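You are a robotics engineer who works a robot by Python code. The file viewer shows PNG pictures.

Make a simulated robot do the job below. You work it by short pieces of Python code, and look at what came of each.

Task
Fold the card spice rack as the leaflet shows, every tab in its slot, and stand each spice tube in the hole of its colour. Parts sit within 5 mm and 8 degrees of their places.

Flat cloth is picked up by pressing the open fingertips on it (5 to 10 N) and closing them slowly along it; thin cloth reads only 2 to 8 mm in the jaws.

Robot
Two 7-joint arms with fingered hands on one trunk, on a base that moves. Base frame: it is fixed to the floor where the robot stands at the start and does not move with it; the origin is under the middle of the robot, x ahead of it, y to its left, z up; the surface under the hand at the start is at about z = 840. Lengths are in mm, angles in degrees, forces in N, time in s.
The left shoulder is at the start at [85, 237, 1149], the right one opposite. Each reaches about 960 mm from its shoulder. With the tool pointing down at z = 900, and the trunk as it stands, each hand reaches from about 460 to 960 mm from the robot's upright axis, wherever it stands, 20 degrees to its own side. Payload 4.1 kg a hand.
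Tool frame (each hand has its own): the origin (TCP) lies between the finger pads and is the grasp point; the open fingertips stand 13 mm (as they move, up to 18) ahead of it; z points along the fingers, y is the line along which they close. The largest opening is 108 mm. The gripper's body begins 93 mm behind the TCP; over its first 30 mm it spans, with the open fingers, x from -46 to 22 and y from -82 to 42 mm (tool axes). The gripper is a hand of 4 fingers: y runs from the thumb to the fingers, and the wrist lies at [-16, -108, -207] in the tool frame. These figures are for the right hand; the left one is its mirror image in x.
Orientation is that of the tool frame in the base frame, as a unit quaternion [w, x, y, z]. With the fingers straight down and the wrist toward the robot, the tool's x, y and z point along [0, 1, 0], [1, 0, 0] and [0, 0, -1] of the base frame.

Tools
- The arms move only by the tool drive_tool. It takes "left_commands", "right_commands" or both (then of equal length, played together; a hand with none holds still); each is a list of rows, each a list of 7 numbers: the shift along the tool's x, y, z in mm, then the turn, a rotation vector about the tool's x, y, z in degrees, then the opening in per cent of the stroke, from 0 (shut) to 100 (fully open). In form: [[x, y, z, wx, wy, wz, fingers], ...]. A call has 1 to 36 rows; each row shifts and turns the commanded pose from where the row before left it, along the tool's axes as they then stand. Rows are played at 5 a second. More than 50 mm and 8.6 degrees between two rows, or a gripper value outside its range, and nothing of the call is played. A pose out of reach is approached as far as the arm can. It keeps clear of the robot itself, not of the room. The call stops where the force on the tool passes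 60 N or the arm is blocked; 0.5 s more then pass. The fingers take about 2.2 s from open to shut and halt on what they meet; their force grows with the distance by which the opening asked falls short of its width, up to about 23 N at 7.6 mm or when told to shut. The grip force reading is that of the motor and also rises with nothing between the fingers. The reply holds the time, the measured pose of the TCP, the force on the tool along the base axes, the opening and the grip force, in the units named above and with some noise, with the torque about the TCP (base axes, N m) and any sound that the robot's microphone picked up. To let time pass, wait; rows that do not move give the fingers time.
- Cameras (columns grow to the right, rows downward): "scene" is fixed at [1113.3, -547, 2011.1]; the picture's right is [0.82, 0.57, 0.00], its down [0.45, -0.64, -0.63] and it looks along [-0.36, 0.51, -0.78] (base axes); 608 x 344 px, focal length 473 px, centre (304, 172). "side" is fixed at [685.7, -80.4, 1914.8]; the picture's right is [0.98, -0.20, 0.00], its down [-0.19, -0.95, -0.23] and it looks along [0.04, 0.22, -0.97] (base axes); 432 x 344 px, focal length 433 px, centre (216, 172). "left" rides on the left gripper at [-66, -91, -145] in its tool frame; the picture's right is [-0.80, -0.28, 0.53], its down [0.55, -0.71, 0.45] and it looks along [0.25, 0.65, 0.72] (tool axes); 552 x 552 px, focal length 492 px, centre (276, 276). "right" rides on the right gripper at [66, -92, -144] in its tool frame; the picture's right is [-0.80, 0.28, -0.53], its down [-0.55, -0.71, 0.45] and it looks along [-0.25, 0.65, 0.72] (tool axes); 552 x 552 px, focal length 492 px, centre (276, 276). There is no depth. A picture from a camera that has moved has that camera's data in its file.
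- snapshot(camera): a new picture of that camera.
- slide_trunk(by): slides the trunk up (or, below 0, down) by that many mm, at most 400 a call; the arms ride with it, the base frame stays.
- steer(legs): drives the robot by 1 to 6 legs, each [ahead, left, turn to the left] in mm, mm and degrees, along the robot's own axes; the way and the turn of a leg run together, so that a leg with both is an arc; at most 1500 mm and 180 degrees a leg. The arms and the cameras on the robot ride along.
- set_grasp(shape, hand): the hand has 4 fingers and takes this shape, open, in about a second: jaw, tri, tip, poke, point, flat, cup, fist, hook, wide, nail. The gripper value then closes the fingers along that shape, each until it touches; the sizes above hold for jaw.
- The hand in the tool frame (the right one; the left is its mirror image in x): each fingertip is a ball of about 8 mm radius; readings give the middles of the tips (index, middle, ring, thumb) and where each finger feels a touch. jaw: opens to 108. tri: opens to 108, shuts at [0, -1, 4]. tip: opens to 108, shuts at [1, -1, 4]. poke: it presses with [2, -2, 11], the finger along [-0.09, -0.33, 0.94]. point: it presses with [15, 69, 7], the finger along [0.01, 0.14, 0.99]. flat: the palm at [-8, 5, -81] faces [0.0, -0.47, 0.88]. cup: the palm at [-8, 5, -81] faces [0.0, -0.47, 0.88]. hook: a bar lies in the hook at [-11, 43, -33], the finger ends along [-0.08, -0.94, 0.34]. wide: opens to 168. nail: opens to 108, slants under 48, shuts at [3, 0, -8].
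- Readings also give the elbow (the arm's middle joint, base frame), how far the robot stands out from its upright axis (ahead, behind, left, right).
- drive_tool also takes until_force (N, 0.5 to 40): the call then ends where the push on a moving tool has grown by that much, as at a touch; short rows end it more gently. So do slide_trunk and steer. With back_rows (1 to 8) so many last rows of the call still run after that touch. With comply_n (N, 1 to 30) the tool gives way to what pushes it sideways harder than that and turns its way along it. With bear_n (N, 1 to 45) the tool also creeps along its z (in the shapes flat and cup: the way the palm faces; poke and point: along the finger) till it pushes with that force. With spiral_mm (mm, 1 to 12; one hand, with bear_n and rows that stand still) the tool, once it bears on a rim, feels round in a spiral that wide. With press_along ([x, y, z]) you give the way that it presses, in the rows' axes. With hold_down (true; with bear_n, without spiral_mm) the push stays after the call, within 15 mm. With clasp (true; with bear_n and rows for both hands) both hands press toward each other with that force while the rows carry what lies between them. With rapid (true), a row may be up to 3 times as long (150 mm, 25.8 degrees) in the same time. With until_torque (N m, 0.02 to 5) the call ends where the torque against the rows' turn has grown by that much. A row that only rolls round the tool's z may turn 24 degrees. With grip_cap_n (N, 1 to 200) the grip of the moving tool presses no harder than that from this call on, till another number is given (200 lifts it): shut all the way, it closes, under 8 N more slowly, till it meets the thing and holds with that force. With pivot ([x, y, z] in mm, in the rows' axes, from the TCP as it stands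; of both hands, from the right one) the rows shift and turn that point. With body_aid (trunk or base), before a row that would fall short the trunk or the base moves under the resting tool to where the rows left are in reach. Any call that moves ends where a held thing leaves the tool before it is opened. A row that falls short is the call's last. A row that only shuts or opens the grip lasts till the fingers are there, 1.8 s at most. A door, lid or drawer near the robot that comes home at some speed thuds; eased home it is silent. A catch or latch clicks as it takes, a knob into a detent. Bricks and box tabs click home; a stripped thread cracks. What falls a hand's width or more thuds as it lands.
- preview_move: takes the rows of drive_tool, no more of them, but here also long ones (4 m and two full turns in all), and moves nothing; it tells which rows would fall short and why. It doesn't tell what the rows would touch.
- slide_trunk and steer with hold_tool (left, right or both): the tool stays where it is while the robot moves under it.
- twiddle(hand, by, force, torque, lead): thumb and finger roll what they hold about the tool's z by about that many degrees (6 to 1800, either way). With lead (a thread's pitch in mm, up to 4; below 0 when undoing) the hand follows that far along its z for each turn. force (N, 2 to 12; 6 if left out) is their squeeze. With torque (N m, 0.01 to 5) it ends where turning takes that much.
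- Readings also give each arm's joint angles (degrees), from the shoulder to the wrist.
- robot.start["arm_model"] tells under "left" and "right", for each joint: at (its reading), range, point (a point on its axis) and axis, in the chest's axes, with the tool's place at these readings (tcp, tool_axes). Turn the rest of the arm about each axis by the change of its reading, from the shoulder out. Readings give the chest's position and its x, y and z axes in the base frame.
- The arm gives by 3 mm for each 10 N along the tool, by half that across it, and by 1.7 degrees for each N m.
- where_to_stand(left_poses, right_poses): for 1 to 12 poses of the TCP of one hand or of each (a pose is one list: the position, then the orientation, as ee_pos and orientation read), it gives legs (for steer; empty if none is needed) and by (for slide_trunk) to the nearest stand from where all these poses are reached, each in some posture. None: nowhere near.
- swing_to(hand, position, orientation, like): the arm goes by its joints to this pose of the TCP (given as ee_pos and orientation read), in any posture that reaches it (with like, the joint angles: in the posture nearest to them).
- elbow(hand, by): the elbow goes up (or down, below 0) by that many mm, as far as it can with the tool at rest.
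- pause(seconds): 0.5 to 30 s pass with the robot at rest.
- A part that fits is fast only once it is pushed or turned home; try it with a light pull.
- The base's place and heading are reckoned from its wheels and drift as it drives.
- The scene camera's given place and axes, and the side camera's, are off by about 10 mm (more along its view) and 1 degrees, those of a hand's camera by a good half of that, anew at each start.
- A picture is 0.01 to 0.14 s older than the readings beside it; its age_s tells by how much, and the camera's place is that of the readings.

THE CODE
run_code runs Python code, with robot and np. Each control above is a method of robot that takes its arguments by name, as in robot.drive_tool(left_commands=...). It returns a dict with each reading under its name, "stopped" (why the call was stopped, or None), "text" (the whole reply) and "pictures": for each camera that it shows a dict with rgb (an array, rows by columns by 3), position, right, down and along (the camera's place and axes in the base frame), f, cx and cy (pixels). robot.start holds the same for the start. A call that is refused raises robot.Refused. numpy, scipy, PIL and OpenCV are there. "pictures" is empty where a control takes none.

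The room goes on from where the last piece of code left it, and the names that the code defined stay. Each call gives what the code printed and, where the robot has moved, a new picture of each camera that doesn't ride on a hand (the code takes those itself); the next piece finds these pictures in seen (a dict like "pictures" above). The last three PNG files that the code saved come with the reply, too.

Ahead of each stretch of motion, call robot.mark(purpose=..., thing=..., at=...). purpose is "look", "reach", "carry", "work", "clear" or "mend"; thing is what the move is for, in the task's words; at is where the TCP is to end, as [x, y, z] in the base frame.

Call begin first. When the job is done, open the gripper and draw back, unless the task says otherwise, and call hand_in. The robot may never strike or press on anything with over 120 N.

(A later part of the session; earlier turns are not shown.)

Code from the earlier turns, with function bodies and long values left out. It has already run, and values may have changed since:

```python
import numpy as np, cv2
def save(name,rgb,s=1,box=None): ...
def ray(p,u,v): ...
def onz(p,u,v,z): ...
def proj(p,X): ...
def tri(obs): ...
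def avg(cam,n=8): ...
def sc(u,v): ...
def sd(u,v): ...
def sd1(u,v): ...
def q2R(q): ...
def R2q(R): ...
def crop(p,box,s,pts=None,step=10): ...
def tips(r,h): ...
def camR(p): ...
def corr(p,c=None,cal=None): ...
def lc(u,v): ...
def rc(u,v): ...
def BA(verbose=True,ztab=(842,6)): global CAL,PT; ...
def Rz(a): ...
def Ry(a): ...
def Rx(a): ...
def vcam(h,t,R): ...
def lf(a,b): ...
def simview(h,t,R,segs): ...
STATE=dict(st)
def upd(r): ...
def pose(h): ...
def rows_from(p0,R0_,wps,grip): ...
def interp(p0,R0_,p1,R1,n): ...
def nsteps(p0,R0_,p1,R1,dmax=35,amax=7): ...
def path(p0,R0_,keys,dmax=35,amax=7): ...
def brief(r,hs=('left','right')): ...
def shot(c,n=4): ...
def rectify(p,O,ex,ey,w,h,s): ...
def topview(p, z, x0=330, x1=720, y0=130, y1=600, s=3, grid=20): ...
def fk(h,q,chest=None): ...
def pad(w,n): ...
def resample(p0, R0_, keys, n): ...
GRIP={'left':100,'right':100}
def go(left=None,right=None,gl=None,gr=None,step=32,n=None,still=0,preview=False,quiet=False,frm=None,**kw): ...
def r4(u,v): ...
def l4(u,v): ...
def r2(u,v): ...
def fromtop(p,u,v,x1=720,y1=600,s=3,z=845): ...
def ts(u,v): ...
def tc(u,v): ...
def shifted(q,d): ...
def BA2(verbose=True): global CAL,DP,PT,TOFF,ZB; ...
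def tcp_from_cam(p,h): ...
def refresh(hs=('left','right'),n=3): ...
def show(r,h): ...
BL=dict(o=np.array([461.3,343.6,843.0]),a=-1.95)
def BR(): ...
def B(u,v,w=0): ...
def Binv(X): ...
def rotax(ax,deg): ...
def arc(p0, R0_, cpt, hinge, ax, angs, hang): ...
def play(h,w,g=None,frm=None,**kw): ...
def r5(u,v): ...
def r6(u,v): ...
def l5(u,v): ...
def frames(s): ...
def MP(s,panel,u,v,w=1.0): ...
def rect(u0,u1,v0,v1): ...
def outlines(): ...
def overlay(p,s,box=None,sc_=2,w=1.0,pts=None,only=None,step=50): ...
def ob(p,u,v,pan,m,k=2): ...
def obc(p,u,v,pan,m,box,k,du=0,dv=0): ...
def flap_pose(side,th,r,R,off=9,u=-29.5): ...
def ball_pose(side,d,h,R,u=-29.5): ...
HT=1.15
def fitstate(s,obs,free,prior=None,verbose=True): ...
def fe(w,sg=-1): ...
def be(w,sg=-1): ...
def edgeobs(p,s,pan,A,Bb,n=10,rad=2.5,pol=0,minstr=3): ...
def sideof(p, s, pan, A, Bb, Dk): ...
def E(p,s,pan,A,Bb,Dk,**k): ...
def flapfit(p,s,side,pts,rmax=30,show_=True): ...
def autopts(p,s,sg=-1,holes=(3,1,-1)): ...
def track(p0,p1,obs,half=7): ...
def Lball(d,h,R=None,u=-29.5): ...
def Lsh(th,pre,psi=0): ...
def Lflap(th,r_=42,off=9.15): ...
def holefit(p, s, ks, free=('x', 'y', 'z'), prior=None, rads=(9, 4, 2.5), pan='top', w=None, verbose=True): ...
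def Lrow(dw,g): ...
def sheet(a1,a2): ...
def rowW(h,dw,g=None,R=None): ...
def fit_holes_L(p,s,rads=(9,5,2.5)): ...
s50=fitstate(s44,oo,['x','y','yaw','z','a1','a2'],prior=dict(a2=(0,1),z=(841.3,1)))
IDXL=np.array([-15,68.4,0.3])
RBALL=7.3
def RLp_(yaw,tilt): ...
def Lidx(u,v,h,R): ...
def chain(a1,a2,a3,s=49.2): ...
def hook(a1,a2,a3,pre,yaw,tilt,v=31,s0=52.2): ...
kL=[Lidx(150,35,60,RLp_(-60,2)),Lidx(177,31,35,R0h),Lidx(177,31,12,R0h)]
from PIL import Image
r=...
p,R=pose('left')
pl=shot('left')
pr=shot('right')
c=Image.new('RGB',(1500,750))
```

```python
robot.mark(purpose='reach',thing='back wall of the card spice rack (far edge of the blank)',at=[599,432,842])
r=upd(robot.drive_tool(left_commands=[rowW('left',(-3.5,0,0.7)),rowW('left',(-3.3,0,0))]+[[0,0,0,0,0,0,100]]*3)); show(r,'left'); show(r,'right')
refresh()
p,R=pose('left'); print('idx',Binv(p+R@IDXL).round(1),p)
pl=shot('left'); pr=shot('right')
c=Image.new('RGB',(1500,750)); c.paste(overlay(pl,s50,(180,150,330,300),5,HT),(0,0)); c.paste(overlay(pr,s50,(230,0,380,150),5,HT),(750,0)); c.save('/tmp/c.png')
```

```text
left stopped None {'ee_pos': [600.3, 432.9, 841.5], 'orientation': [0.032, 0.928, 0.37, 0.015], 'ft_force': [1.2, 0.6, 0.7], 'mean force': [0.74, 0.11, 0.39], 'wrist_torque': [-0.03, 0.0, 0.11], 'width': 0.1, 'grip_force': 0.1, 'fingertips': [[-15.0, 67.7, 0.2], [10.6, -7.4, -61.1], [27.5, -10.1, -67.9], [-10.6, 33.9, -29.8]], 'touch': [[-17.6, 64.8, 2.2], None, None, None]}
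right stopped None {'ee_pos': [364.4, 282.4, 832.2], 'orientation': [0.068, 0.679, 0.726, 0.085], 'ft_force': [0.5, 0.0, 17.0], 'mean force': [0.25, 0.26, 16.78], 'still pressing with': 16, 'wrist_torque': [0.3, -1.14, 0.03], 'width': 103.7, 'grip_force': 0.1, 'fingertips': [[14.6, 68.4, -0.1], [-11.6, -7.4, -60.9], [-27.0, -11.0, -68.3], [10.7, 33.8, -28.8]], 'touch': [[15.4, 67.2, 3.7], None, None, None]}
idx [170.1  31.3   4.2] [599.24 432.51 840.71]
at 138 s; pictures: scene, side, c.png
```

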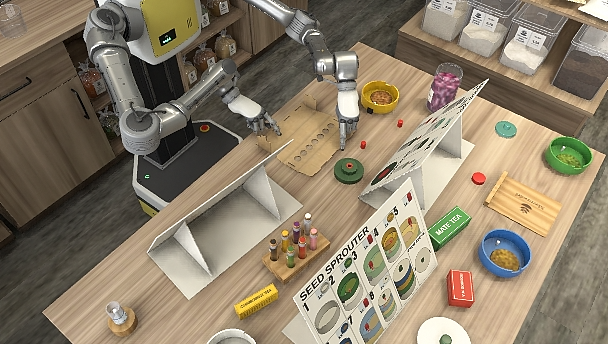

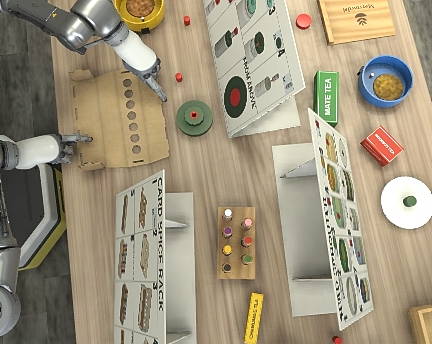

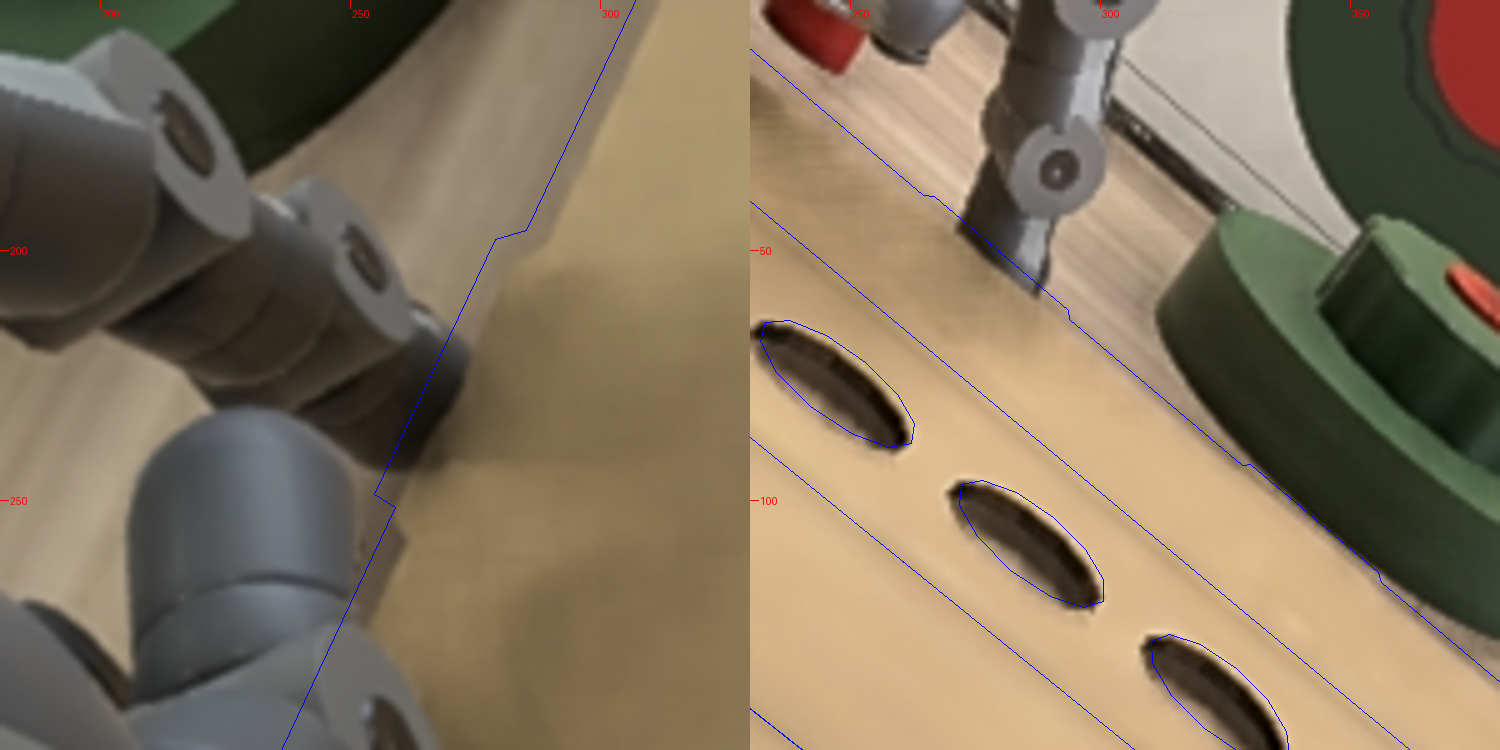

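```python
overlay(pl,s50,None,2,HT).save('/tmp/a.png'); overlay(pr,s50,None,2,HT).save('/tmp/b.png')
```

```text
at 138 s; pictures: a.png, b.png
```

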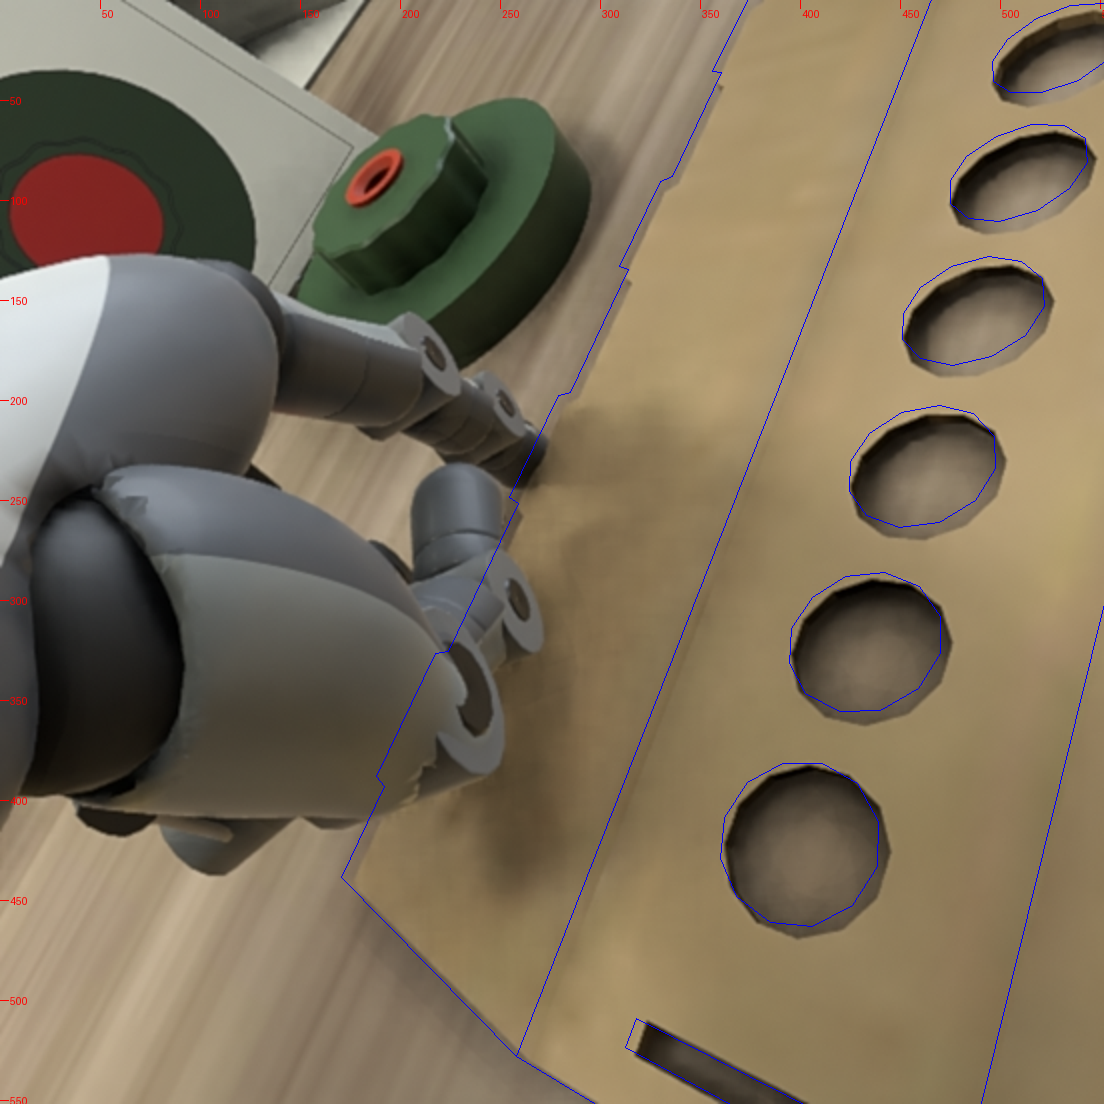

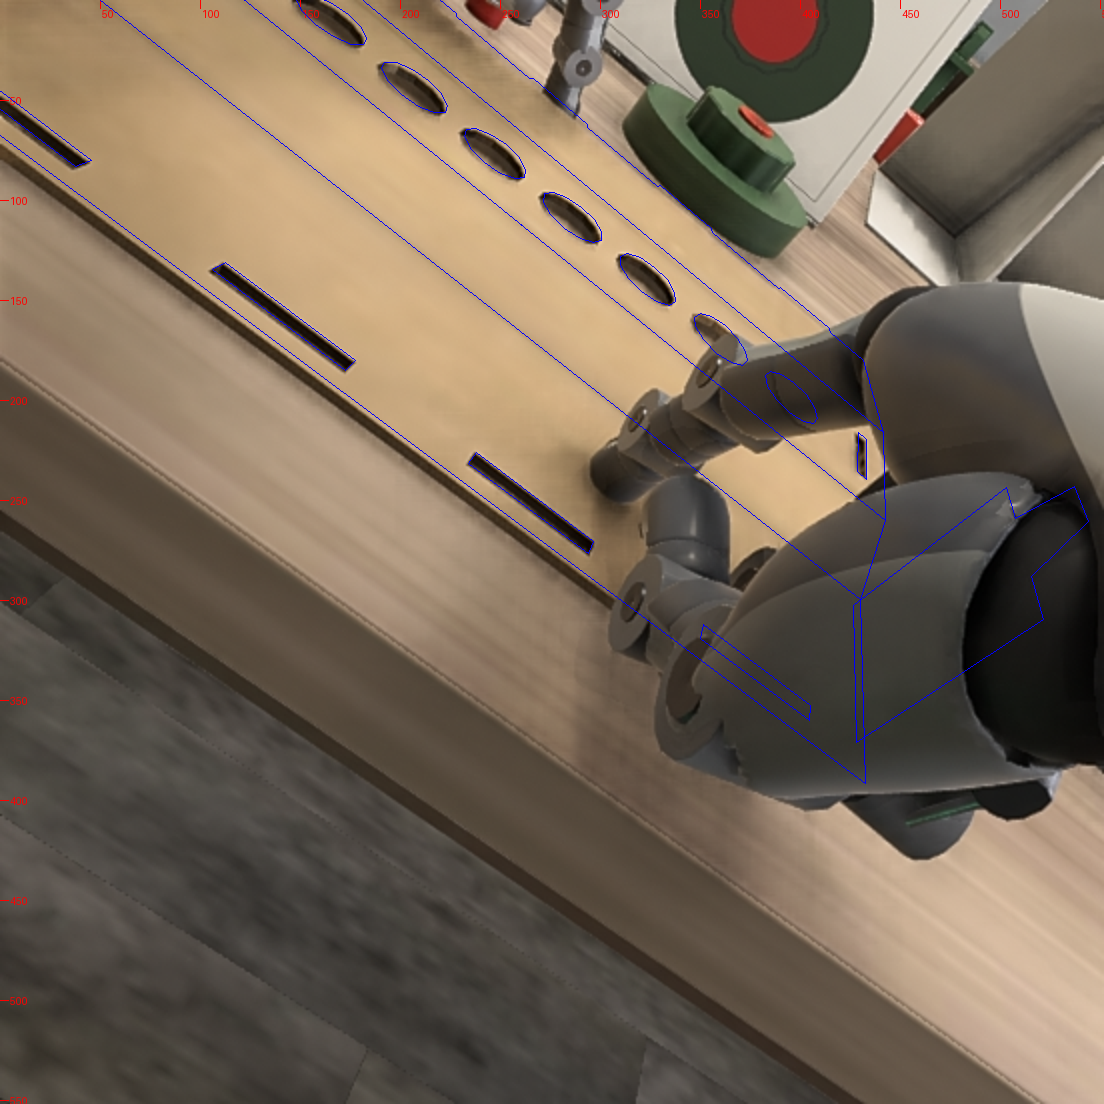

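```python
print(RBALL)
W=[hook(3.5,1,0.3,3.5,-45,4),hook(6,3,1,3.5,-45,4),hook(12,8,3,3.5,-46,4),hook(20,15,6,3.5,-48,5),hook(30,22,9,3,-51,6)]
for q,Q in W: print(Binv(q+Q@IDXL).round(1))
p,R=pose('left'); w,L_=resample(p,R,W[1:],9); w=[W[0]]+resample(*W[0],W[1:],9)[0]
robot.mark(purpose='work',thing='back wall of the card spice rack',at=[float(x) for x in W[-1][0].round(0)])
r=play('left',w+[w[-1]]*2); show(r,'right')
refresh()
p,R=pose('left'); print('idx',Binv(p+R@IDXL).round(1),p)
pl=shot('left'); pr=shot('right'); ps=shot('scene')
s=dict(s50,a1=30,a2=22,a3=9)
c=Image.new('RGB',(1104,552)); c.paste(overlay(pl,s,None,1,HT),(0,0)); c.paste(overlay(pr,s,None,1,HT),(552,0)); c.save('/tmp/c.png')
overlay(ps,s,(230,40,400,190),5,HT).save('/tmp/a.png')
```

```text
7.3
[167.6  31.   11.9]
[166.3  31.   23.2]
[159.4  31.   50.2]
[142.3  31.   84. ]
[113.6  31.  116.2]
left stopped None {'ee_pos': [550.0, 439.6, 953.9], 'orientation': [0.053, 0.943, 0.327, 0.017], 'ft_force': [4.6, -1.5, 2.4], 'mean force': [4.31, -0.46, 3.22], 'wrist_torque': [-0.23, -0.09, 0.29], 'width': 0.1, 'grip_force': 0.1, 'fingertips': [[-15.0, 67.7, 0.2], [10.6, -7.4, -61.1], [27.5, -10.1, -67.9], [-10.6, 33.9, -29.8]], 'touch': [[-17.2, 65.7, 3.8], None, None, None]}
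right stopped None {'ee_pos': [364.2, 282.4, 832.3], 'orientation': [0.068, 0.679, 0.726, 0.085], 'ft_force': [0.0, 0.0, 17.5], 'mean force': [-0.3, -0.1, 17.47], 'still pressing with': 16, 'wrist_torque': [0.35, -1.14, 0.04], 'width': 103.7, 'grip_force': 0.1, 'fingertips': [[14.9, 67.2, -0.5], [-11.6, -7.4, -60.9], [-27.0, -11.0, -68.3], [10.7, 33.8, -28.8]], 'touch': [[15.0, 66.6, 3.9], None, None, None]}
idx [114.   32.9 118.2] [549.16 438.44 951.9 ]
at 141 s; pictures: scene, side, c.png, a.png
```

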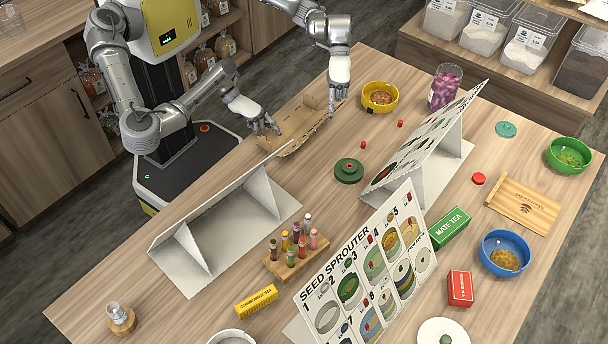

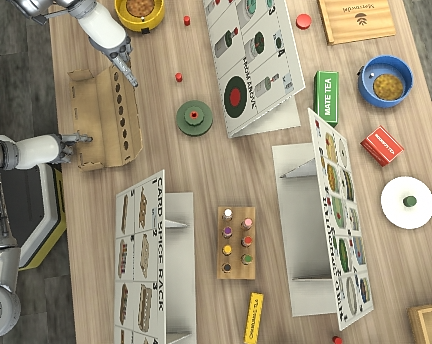

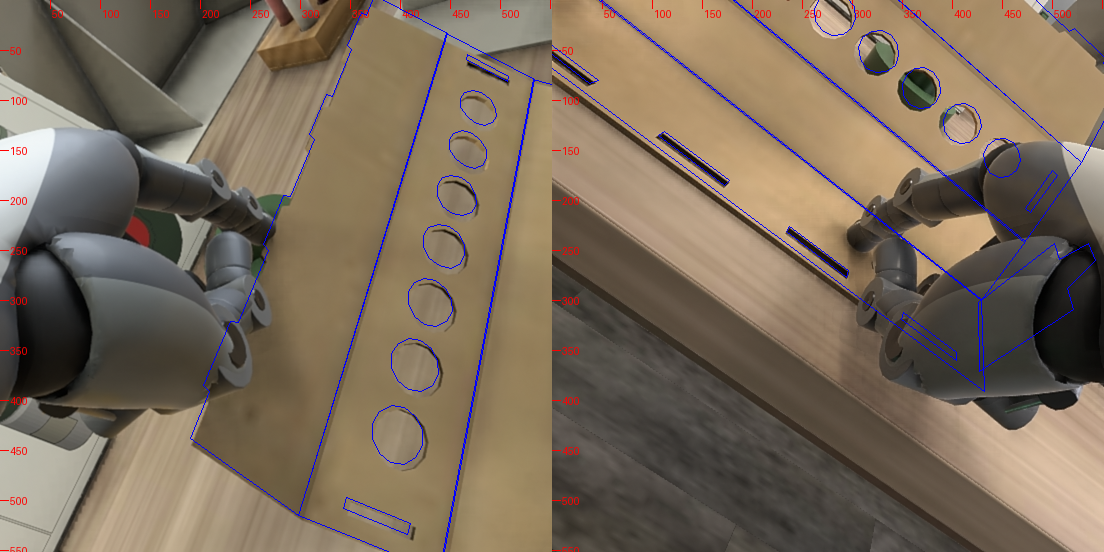

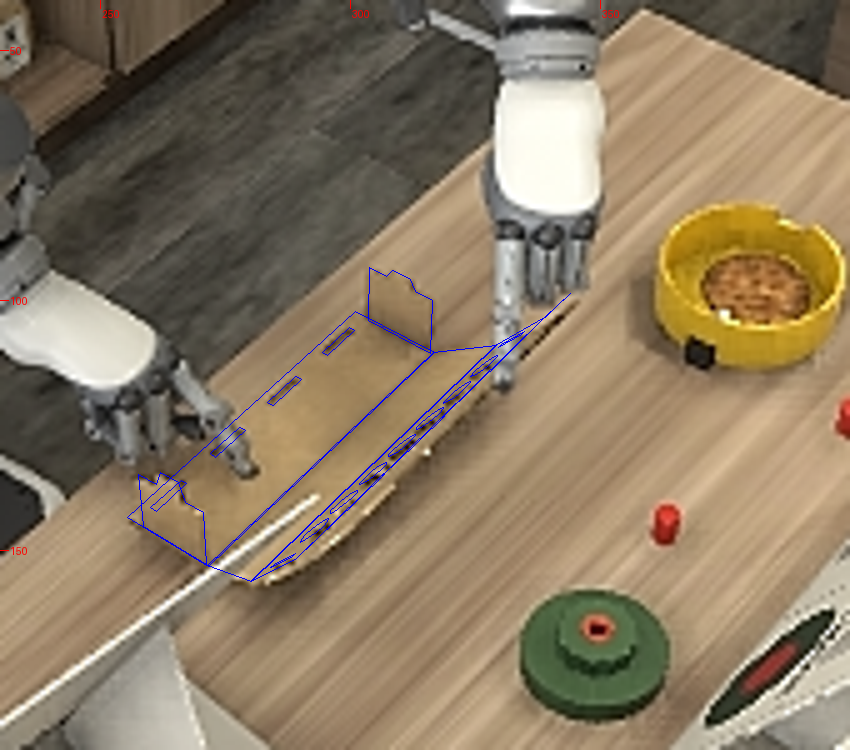

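```python
def holeobs(p,s,ks,rad,angs=range(0,360,30),w=HT):
    o=[]
    for k in ks:
        for a in angs:
            A=np.array((82+11.5*np.cos(np.radians(a)),31*k+11.5*np.sin(np.radians(a)),w));Bb=np.array((82+11.5*np.cos(np.radians(a+30)),31*k+11.5*np.sin(np.radians(a+30)),w))
            o+=edgeobs(p,s,'top',A*.75+Bb*.25,A*.25+Bb*.75,n=2,rad=rad,minstr=2)
    return o
s=dict(s50,a1=28,a2=26,a3=7)
overlay(pr,s,(200,0,552,200),4,HT).save('/tmp/a.png'); overlay(pl,s,None,2,HT).save('/tmp/b.png')
print(chain(28,26,7,52.2))
```

```text
(array([106.48745214, 118.60868964]), np.float64(1.064650843716541))
at 141 s; pictures: a.png, b.png
```

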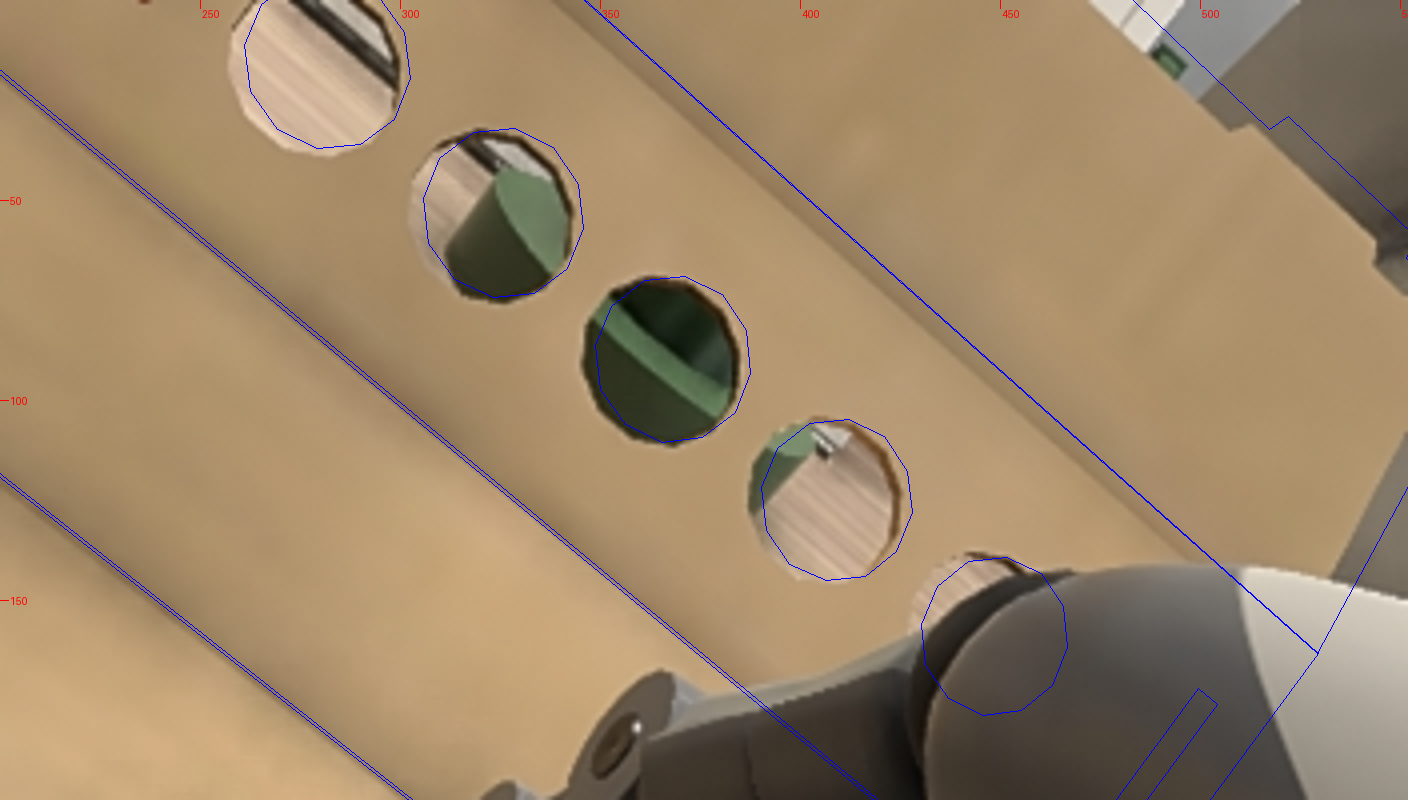

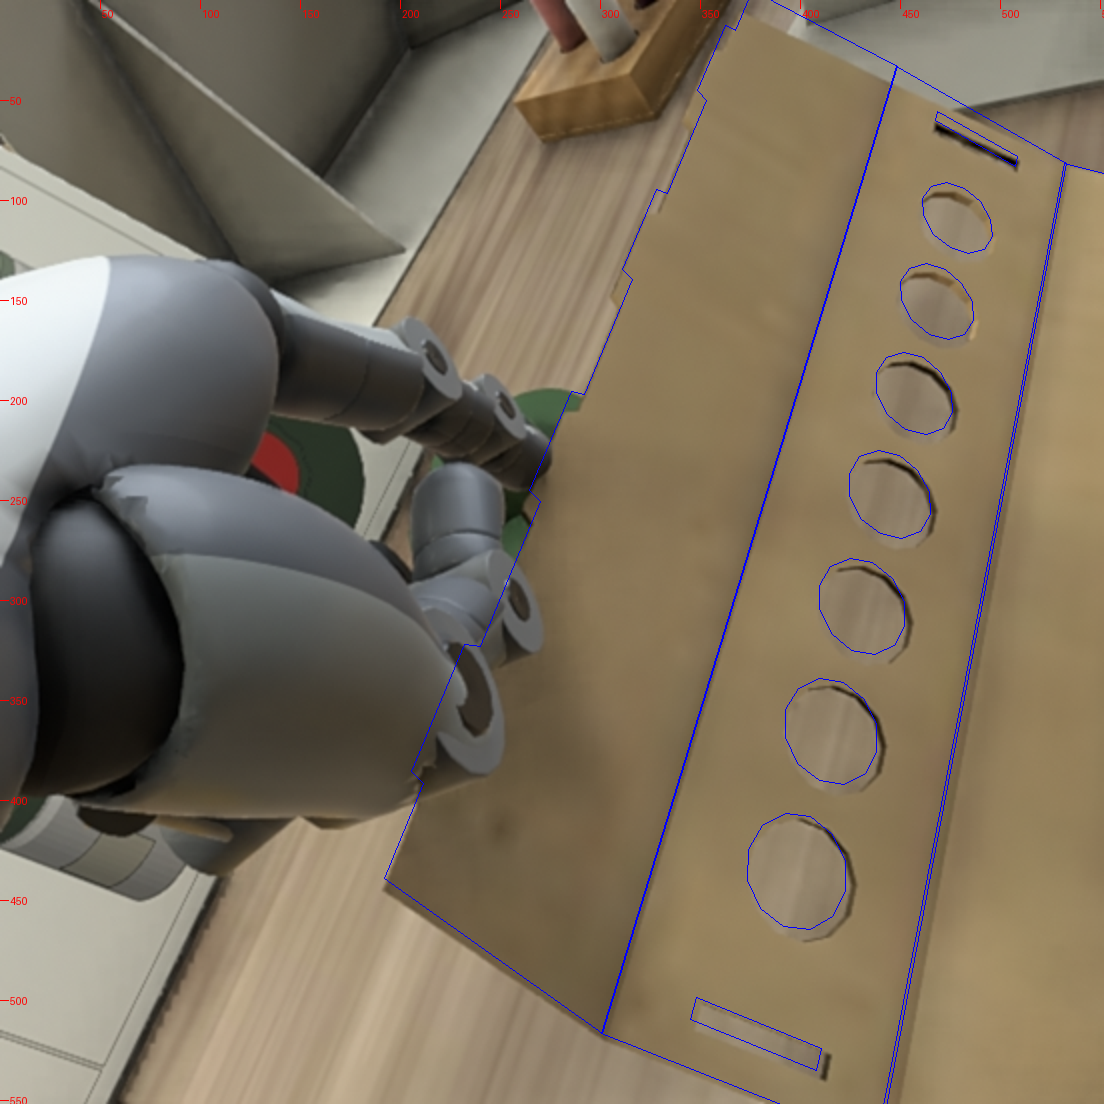

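```python
bx=(200,0,552,200)
o=[obc(pr,315,72,'top',(82,31,HT),bx,4),obc(pr,491,216,'top',(82,0,HT),bx,4),obc(pr,661,361,'top',(82,-31,HT),bx,4),obc(pr,825,501,'top',(82,-62,HT),bx,4),
   obc(pr,1230,131,'front',(161.2,-79,HT),bx,4),obc(pr,1252,124,'front',(164.2,-80,HT),bx,4),obc(pr,1376,241,'front',(164.2,-106,HT),bx,4),obc(pr,1378,266,'front',(161.2,-107,HT),bx,4)]
for c_ in(-31,31):
    o+=E(pr,s,'floor',(-62.5,c_-12,HT),(-62.5,c_+12,HT),(-60,c_,HT),n=5,rad=3)
    o+=E(pr,s,'floor',(-57.5,c_-12,HT),(-57.5,c_+12,HT),(-60,c_,HT),n=5,rad=3)
o+=E(pr,s,'floor',(-69.2,-40,HT),(-69.2,80,HT),(-75,0,HT),n=10,rad=4)
s51=fitstate(s,o,['x','y','yaw','a1','a2','a3'],prior=dict(x=(464.3,1),y=(345.5,1),a3=(9,3)))
print(chain(s51['a1'],s51['a2'],s51['a3'],52.2))
ps=shot('scene',8); pd=shot('side',8)
overlay(pd,s51,(55,55,175,180),7,HT).save('/tmp/b.png')
```

```text
{'x': 462.8, 'y': 345.8, 'yaw': -0.4, 'z': 842.3, 'roll': 0, 'pitch': 0, 'aR': 90, 'aL': 90.5, 'a1': 27.6, 'a2': 22.7, 'a3': 8.9}
[[-0.1, -1.4], [-0.0, 0.2], [-0.1, 0.1], [-0.3, -0.1], [1.3, 1.6], [0.3, 0.2], [0.4, 0.4], [-2.1, -0.6], [0.1, 0.0], [0.1, 0.0], [0.0, 0.0], [0.1, 0.0], [-1.4, 0.0], [-0.1, 0.0], [-0.2, 0.0], [-0.1, 0.0], [-0.2, 0.0], [-0.1, 0.0], [-0.3, 0.0], [-0.3, 0.0], [-0.3, 0.0], [-0.3, 0.0], [-0.4, 0.0], [-0.4, 0.0], [-0.5, 0.0], [1.1, 0.0], [1.0, 0.0], [1.0, 0.0], [1.0, 0.0], [0.9, 0.0], [0.7, 0.0]]
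(array([111.18173873, 115.04712995]), np.float64(1.0327102203686347))
at 141 s; pictures: b.png
```

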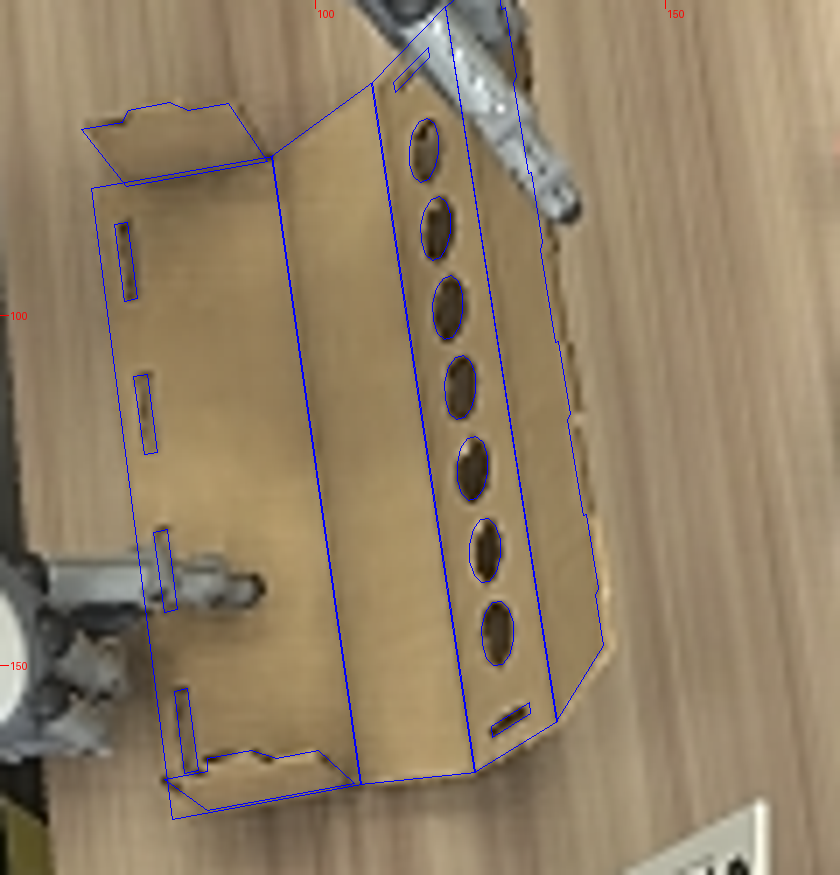

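```python
BL['o']=np.array([463.0,345.8,841.1]); BL['a']=-0.5
p,R=pose('left'); print('idx',Binv(p+R@IDXL).round(1), chain(27.6,22.7,8.9,52.2)[0])
def hk(a1,a2,a3,yaw,tilt,off=(4.5,3.2),v=31):
    e,t=chain(a1,a2,a3,52.2); return Lidx(e[0]+off[0],v,e[1]+off[1],RLp_(yaw,tilt))
W=[hk(39,30,11,-56,8),hk(51,35,13,-61,9),hk(62,37,13,-66,10),hk(72,38,13,-71,11),hk(81,38,13,-75,12),hk(90,38,13,-79,12)]
for q,Q in W: print(Binv(q+Q@IDXL).round(1))
w,L_=resample(p,R,W,14); print(L_)
print(robot.preview_move(left_commands=rows_from(p,R,w,100))['text'])
robot.mark(purpose='work',thing='back wall of the card spice rack',at=[float(x) for x in W[-1][0].round(0)])
r=play('left',w+[w[-1]]*2); show(r,'right'); print(r['left_joint angles'])
refresh()
p,R=pose('left'); print('idx',Binv(p+R@IDXL).round(1),p)
pl=shot('left'); pr=shot('right'); ps=shot('scene',8); pd=shot('side',8)
s=dict(s51,a1=90,a2=38,a3=13)
c=Image.new('RGB',(1104,552)); c.paste(overlay(pl,s,None,1,HT),(0,0)); c.paste(overlay(pr,s,None,1,HT),(552,0)); c.save('/tmp/c.png')
overlay(ps,s,(210,20,380,170),5,-HT).save('/tmp/a.png'); overlay(pd,s,(25,55,145,180),7,-HT).save('/tmp/b.png')
```

```text
idx [116.   30.9 118.2] [111.13729272 115.09307375]
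[ 75.5  31.  143.3]
[ 33.2  31.  155. ]
[ -0.   31.  156.8]
[-28.4  31.  152.8]
[-51.4  31.  145.8]
[-73.   31.  135.3]
173.82469408805989
every row is in reach
left fingertips at the last pose, as now bent (base frame): [[390.0, 378.0, 976.0], [401.0, 467.0, 1020.0], [416.0, 474.0, 1027.0], [387.0, 417.0, 997.0]]
left stopped None {'ee_pos': [394.3, 446.0, 960.5], 'orientation': [0.1, 0.991, 0.087, 0.012], 'ft_force': [1.1, 0.6, 0.6], 'mean force': [-0.2, -0.16, -0.74], 'wrist_torque': [-0.01, -0.03, -0.01], 'width': 103.8, 'grip_force': 0.0, 'fingertips': [[-14.9, 66.9, -0.3], [10.6, -7.4, -61.1], [27.5, -10.1, -67.9], [-10.6, 33.9, -29.8]]}
right stopped None {'ee_pos': [363.9, 282.5, 832.2], 'orientation': [0.068, 0.679, 0.726, 0.085], 'ft_force': [-1.1, -0.1, 17.5], 'mean force': [-0.79, -0.4, 17.03], 'still pressing with': 16, 'wrist_torque': [0.36, -1.14, 0.0], 'width': 0.1, 'grip_force': 0.2, 'fingertips': [[14.3, 68.2, -0.3], [-11.6, -7.4, -60.9], [-27.0, -11.0, -68.3], [10.7, 33.8, -28.8]], 'touch': [[15.2, 67.0, 4.3], None, None, None]}
[43.6, 45.1, -23.3, 121.3, 87.1, -77.3, -13.8]
idx [-72.5  29.7 131.4] [393.86 444.85 959.15]
at 144 s; pictures: scene, side, c.png, a.png, b.png
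```

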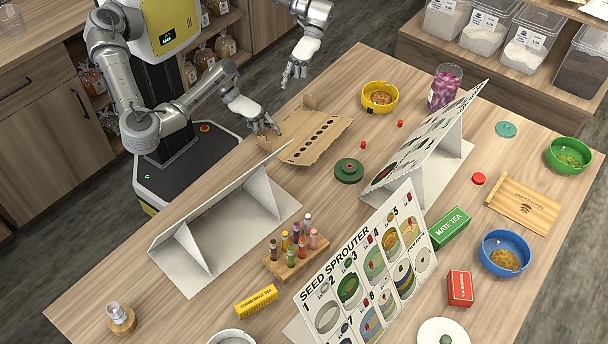

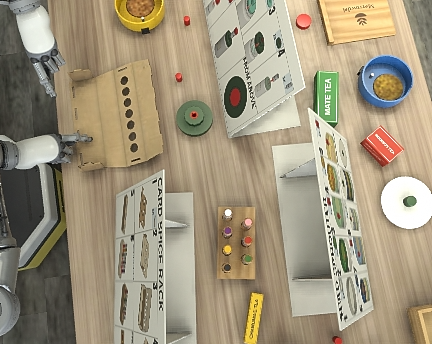

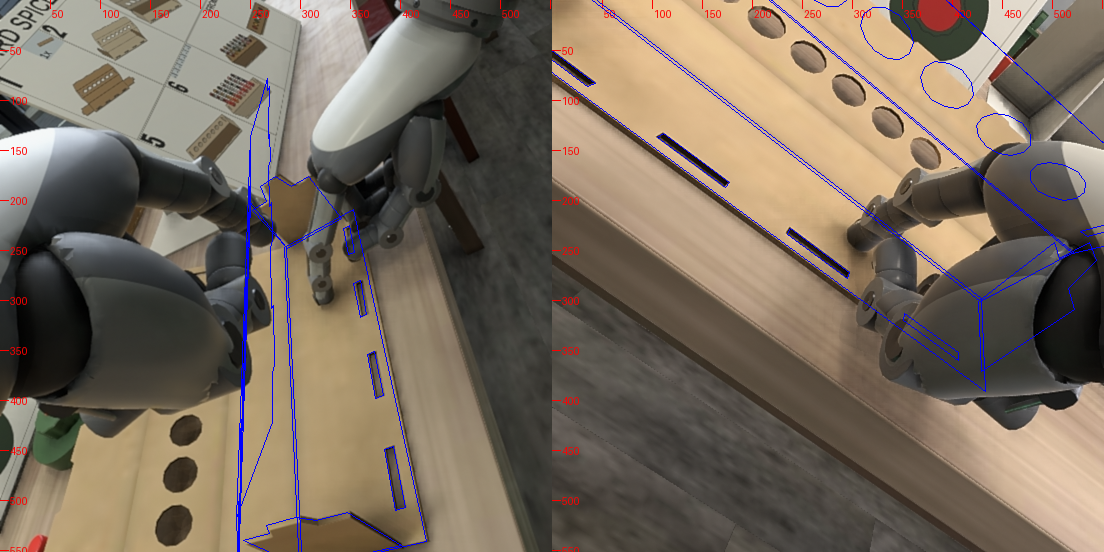

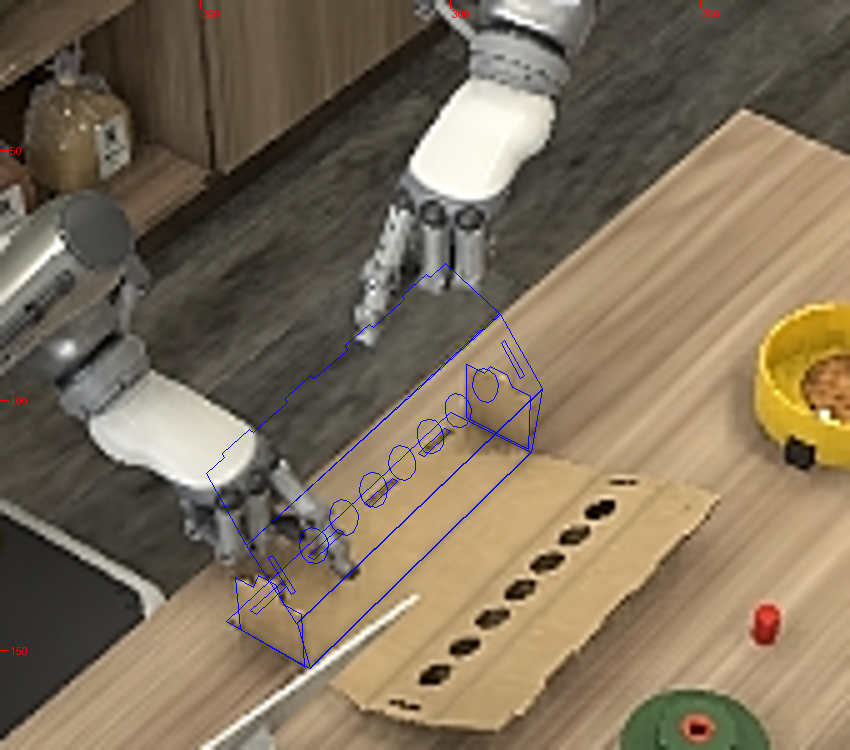

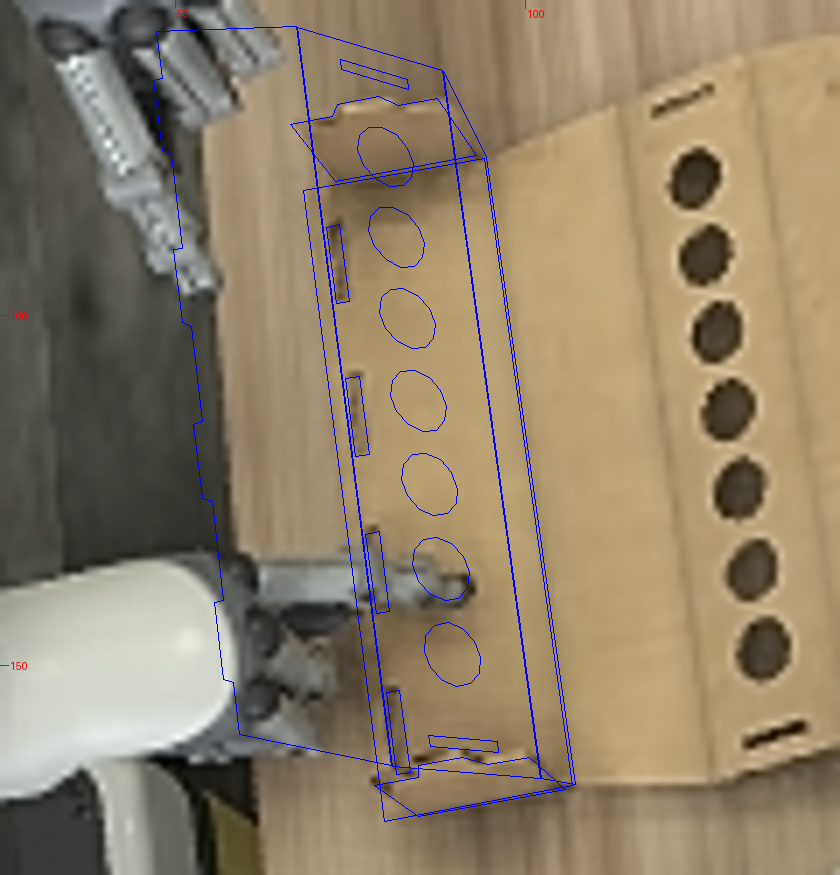

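```python
s=dict(s51,a1=15,a2=6,a3=2)
overlay(pr,s,(150,0,500,200),4,HT).save('/tmp/a.png'); overlay(ps,s,(250,90,380,180),8,HT).save('/tmp/b.png'); overlay(pl,s,(0,350,276,552),4,HT).save('/tmp/c.png')
```

```text
at 144 s; pictures: a.png, b.png, c.png
```

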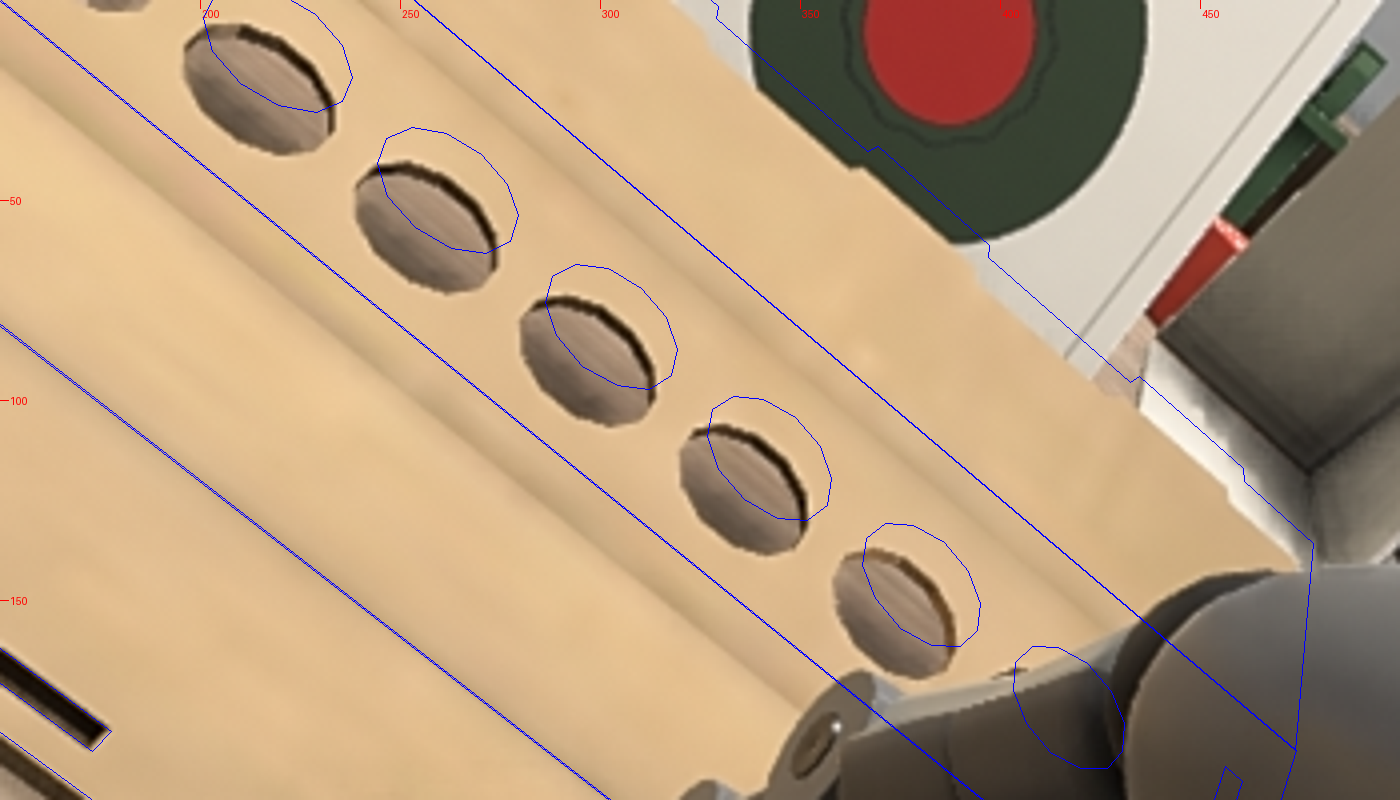

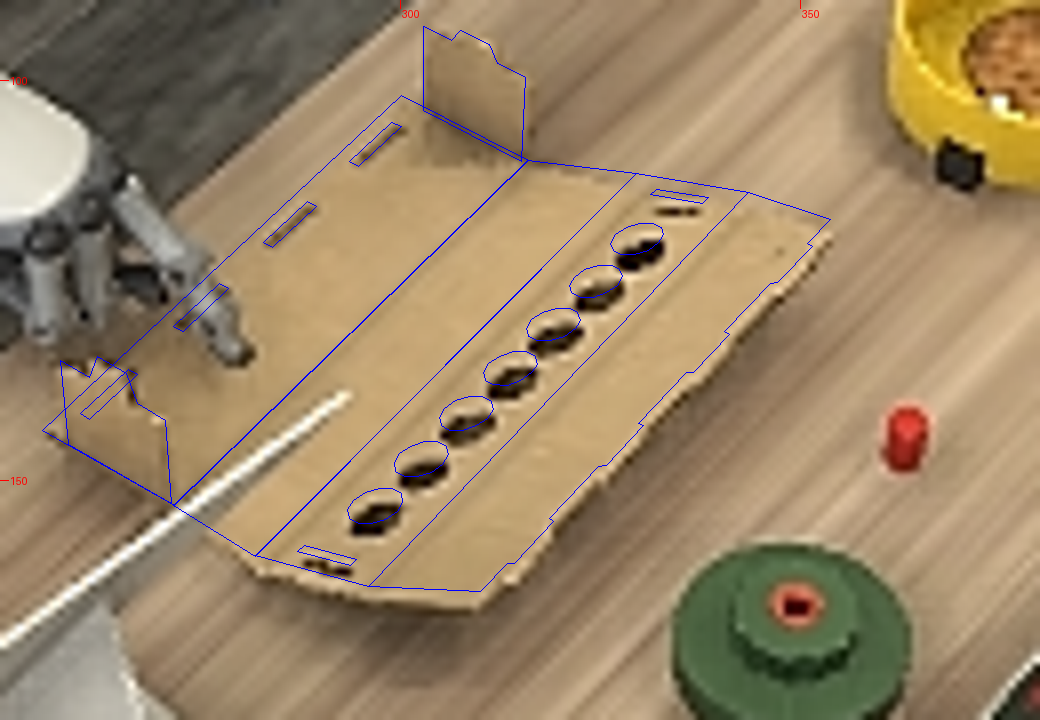

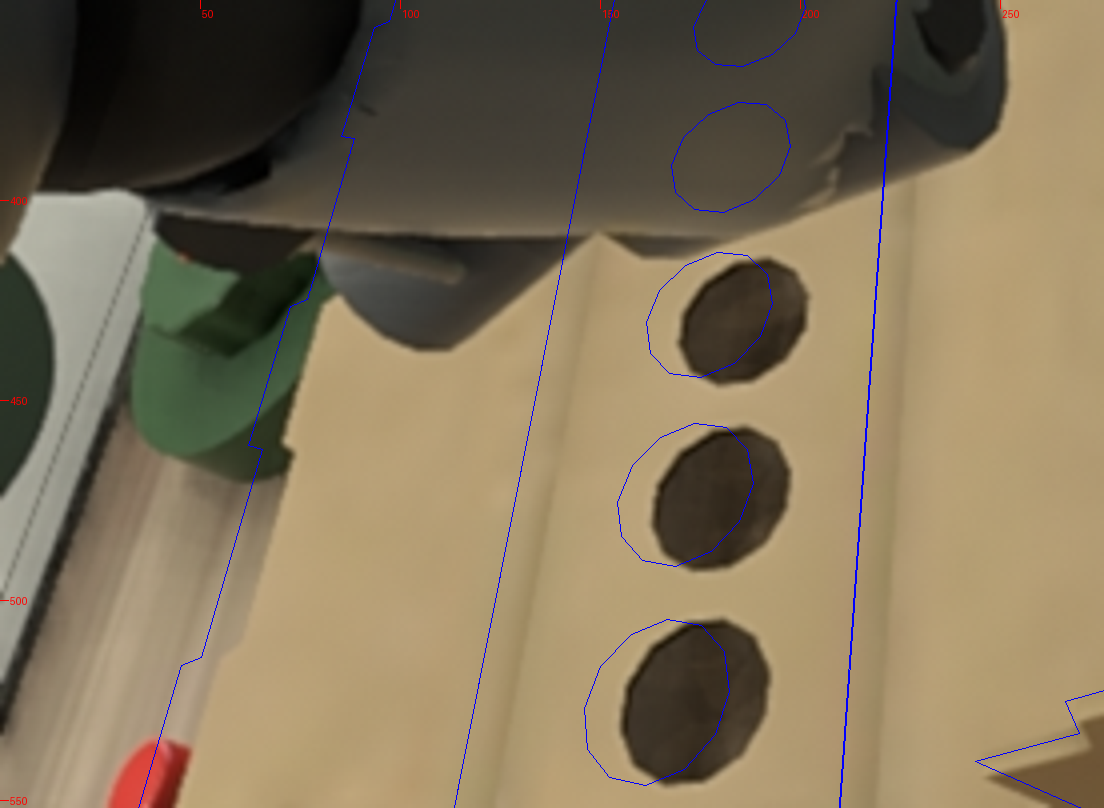

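```python
bx=(150,0,500,200); bl=(0,350,276,552)
o=[obc(pr,259,89,'top',(82,31,HT),bx,4),obc(pr,427,227,'top',(82,0,HT),bx,4),obc(pr,588,361,'top',(82,-31,HT),bx,4),obc(pr,743,489,'top',(82,-62,HT),bx,4),obc(pr,894,613,'top',(82,-93,HT),bx,4),
   obc(pr,851,167,'front',(161.2,-17,HT),bx,4),obc(pr,975,268,'front',(164.2,-44,HT),bx,4),obc(pr,1227,487,'front',(164.2,-106,HT),bx,4),
   obc(pl,744,321,'top',(82,31,HT),bl,4),obc(pl,722,499,'top',(82,62,HT),bl,4),obc(pl,696,702,'top',(82,93,HT),bl,4),obc(pl,282,443,'front',(164.2,44,HT),bl,4),obc(pl,242,641,'front',(161.2,79,HT),bl,4)]
for c_ in(-31,31):
    o+=E(pr,s,'floor',(-62.5,c_-12,HT),(-62.5,c_+12,HT),(-60,c_,HT),n=3,rad=3)
o+=E(pr,s,'floor',(-69.2,-40,HT),(-69.2,80,HT),(-75,0,HT),n=6,rad=4)
s52=fitstate(s,o,['x','y','yaw','a1','a2','a3'],prior=dict(x=(463,1),y=(345.5,1)))
print(chain(s52['a1'],s52['a2'],s52['a3'],52.2))
print(STATE['left_joint angles'])
```

```text
{'x': 462.5, 'y': 358.5, 'yaw': -0.5, 'z': 842.3, 'roll': 0, 'pitch': 0, 'aR': 90, 'aL': 90.5, 'a1': 6.9, 'a2': 66.7, 'a3': -72.9}
[[30.5, 0.0], [33.3, 3.1], [36.0, 5.6], [38.6, 8.3], [40.7, 10.7], [-4.0, -23.3], [-2.2, -20.7], [5.3, -13.0], [-0.1, 1.0], [-0.6, 5.1], [-1.0, 11.0], [7.5, 0.1], [4.5, 7.9], [-0.6, 0.0], [-0.6, 0.0], [-0.5, 0.0], [-0.6, 0.0], [-0.6, 0.0], [-0.5, 0.0], [0.4, 0.0], [0.4, 0.0], [0.4, 0.0], [0.4, 0.0], [0.4, 0.0], [0.4, 0.0]]
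(array([120.7260216 ,  64.54028308]), np.float64(0.013469829837008358))
[43.6, 45.1, -23.3, 121.3, 87.1, -77.3, -13.8]
at 144 s; pictures: none, as the robot has not moved
```

```python
o=[obc(pr,259,89,'top',(82,62,HT),bx,4),obc(pr,427,227,'top',(82,31,HT),bx,4),obc(pr,588,361,'top',(82,0,HT),bx,4),obc(pr,743,489,'top',(82,-31,HT),bx,4),obc(pr,894,613,'top',(82,-62,HT),bx,4),
   obc(pr,851,167,'front',(161.2,-17,HT),bx,4),obc(pr,975,268,'front',(164.2,-44,HT),bx,4),obc(pr,1227,487,'front',(164.2,-106,HT),bx,4),
   obc(pl,744,321,'top',(82,31,HT),bl,4),obc(pl,722,499,'top',(82,62,HT),bl,4),obc(pl,696,702,'top',(82,93,HT),bl,4),obc(pl,282,443,'front',(164.2,44,HT),bl,4),obc(pl,242,641,'front',(161.2,79,HT),bl,4)]
for c_ in(-31,31):
    o+=E(pr,s,'floor',(-62.5,c_-12,HT),(-62.5,c_+12,HT),(-60,c_,HT),n=3,rad=3)
o+=E(pr,s,'floor',(-69.2,-40,HT),(-69.2,80,HT),(-75,0,HT),n=6,rad=4)
s52=fitstate(s,o,['x','y','yaw','a1','a2','a3'],prior=dict(x=(463,1),y=(345.5,1)))
print(chain(s52['a1'],s52['a2'],s52['a3'],52.2))
```

```text
{'x': 462.6, 'y': 345.4, 'yaw': -0.2, 'z': 842.3, 'roll': 0, 'pitch': 0, 'aR': 90, 'aL': 90.5, 'a1': 0.9, 'a2': 36.1, 'a3': -20.4}
[[-1.0, -0.9], [-0.5, -0.3], [0.2, 0.0], [0.9, 0.6], [1.2, 1.0], [0.7, 1.1], [-0.0, -0.4], [0.9, 0.8], [0.0, -0.3], [0.2, -0.1], [0.5, 0.6], [0.0, 0.7], [-1.3, 3.8], [-0.1, 0.0], [-0.2, 0.0], [-0.2, 0.0], [-0.5, 0.0], [-0.5, 0.0], [-0.5, 0.0], [0.8, 0.0], [0.7, 0.0], [0.6, 0.0], [0.4, 0.0], [0.2, 0.0], [0.1, 0.0]]
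(array([149.92793259,  51.84814783]), np.float64(0.2894433050691826))
at 144 s; pictures: none, as the robot has not moved
```

```python
s=s52
overlay(pr,s,(150,0,500,200),4,HT).save('/tmp/a.png'); overlay(ps,s,(250,90,380,180),8,HT).save('/tmp/b.png'); overlay(pd,s,(60,50,180,180),7,HT).save('/tmp/c.png')
```

```text
at 144 s; pictures: a.png, b.png, c.png
```

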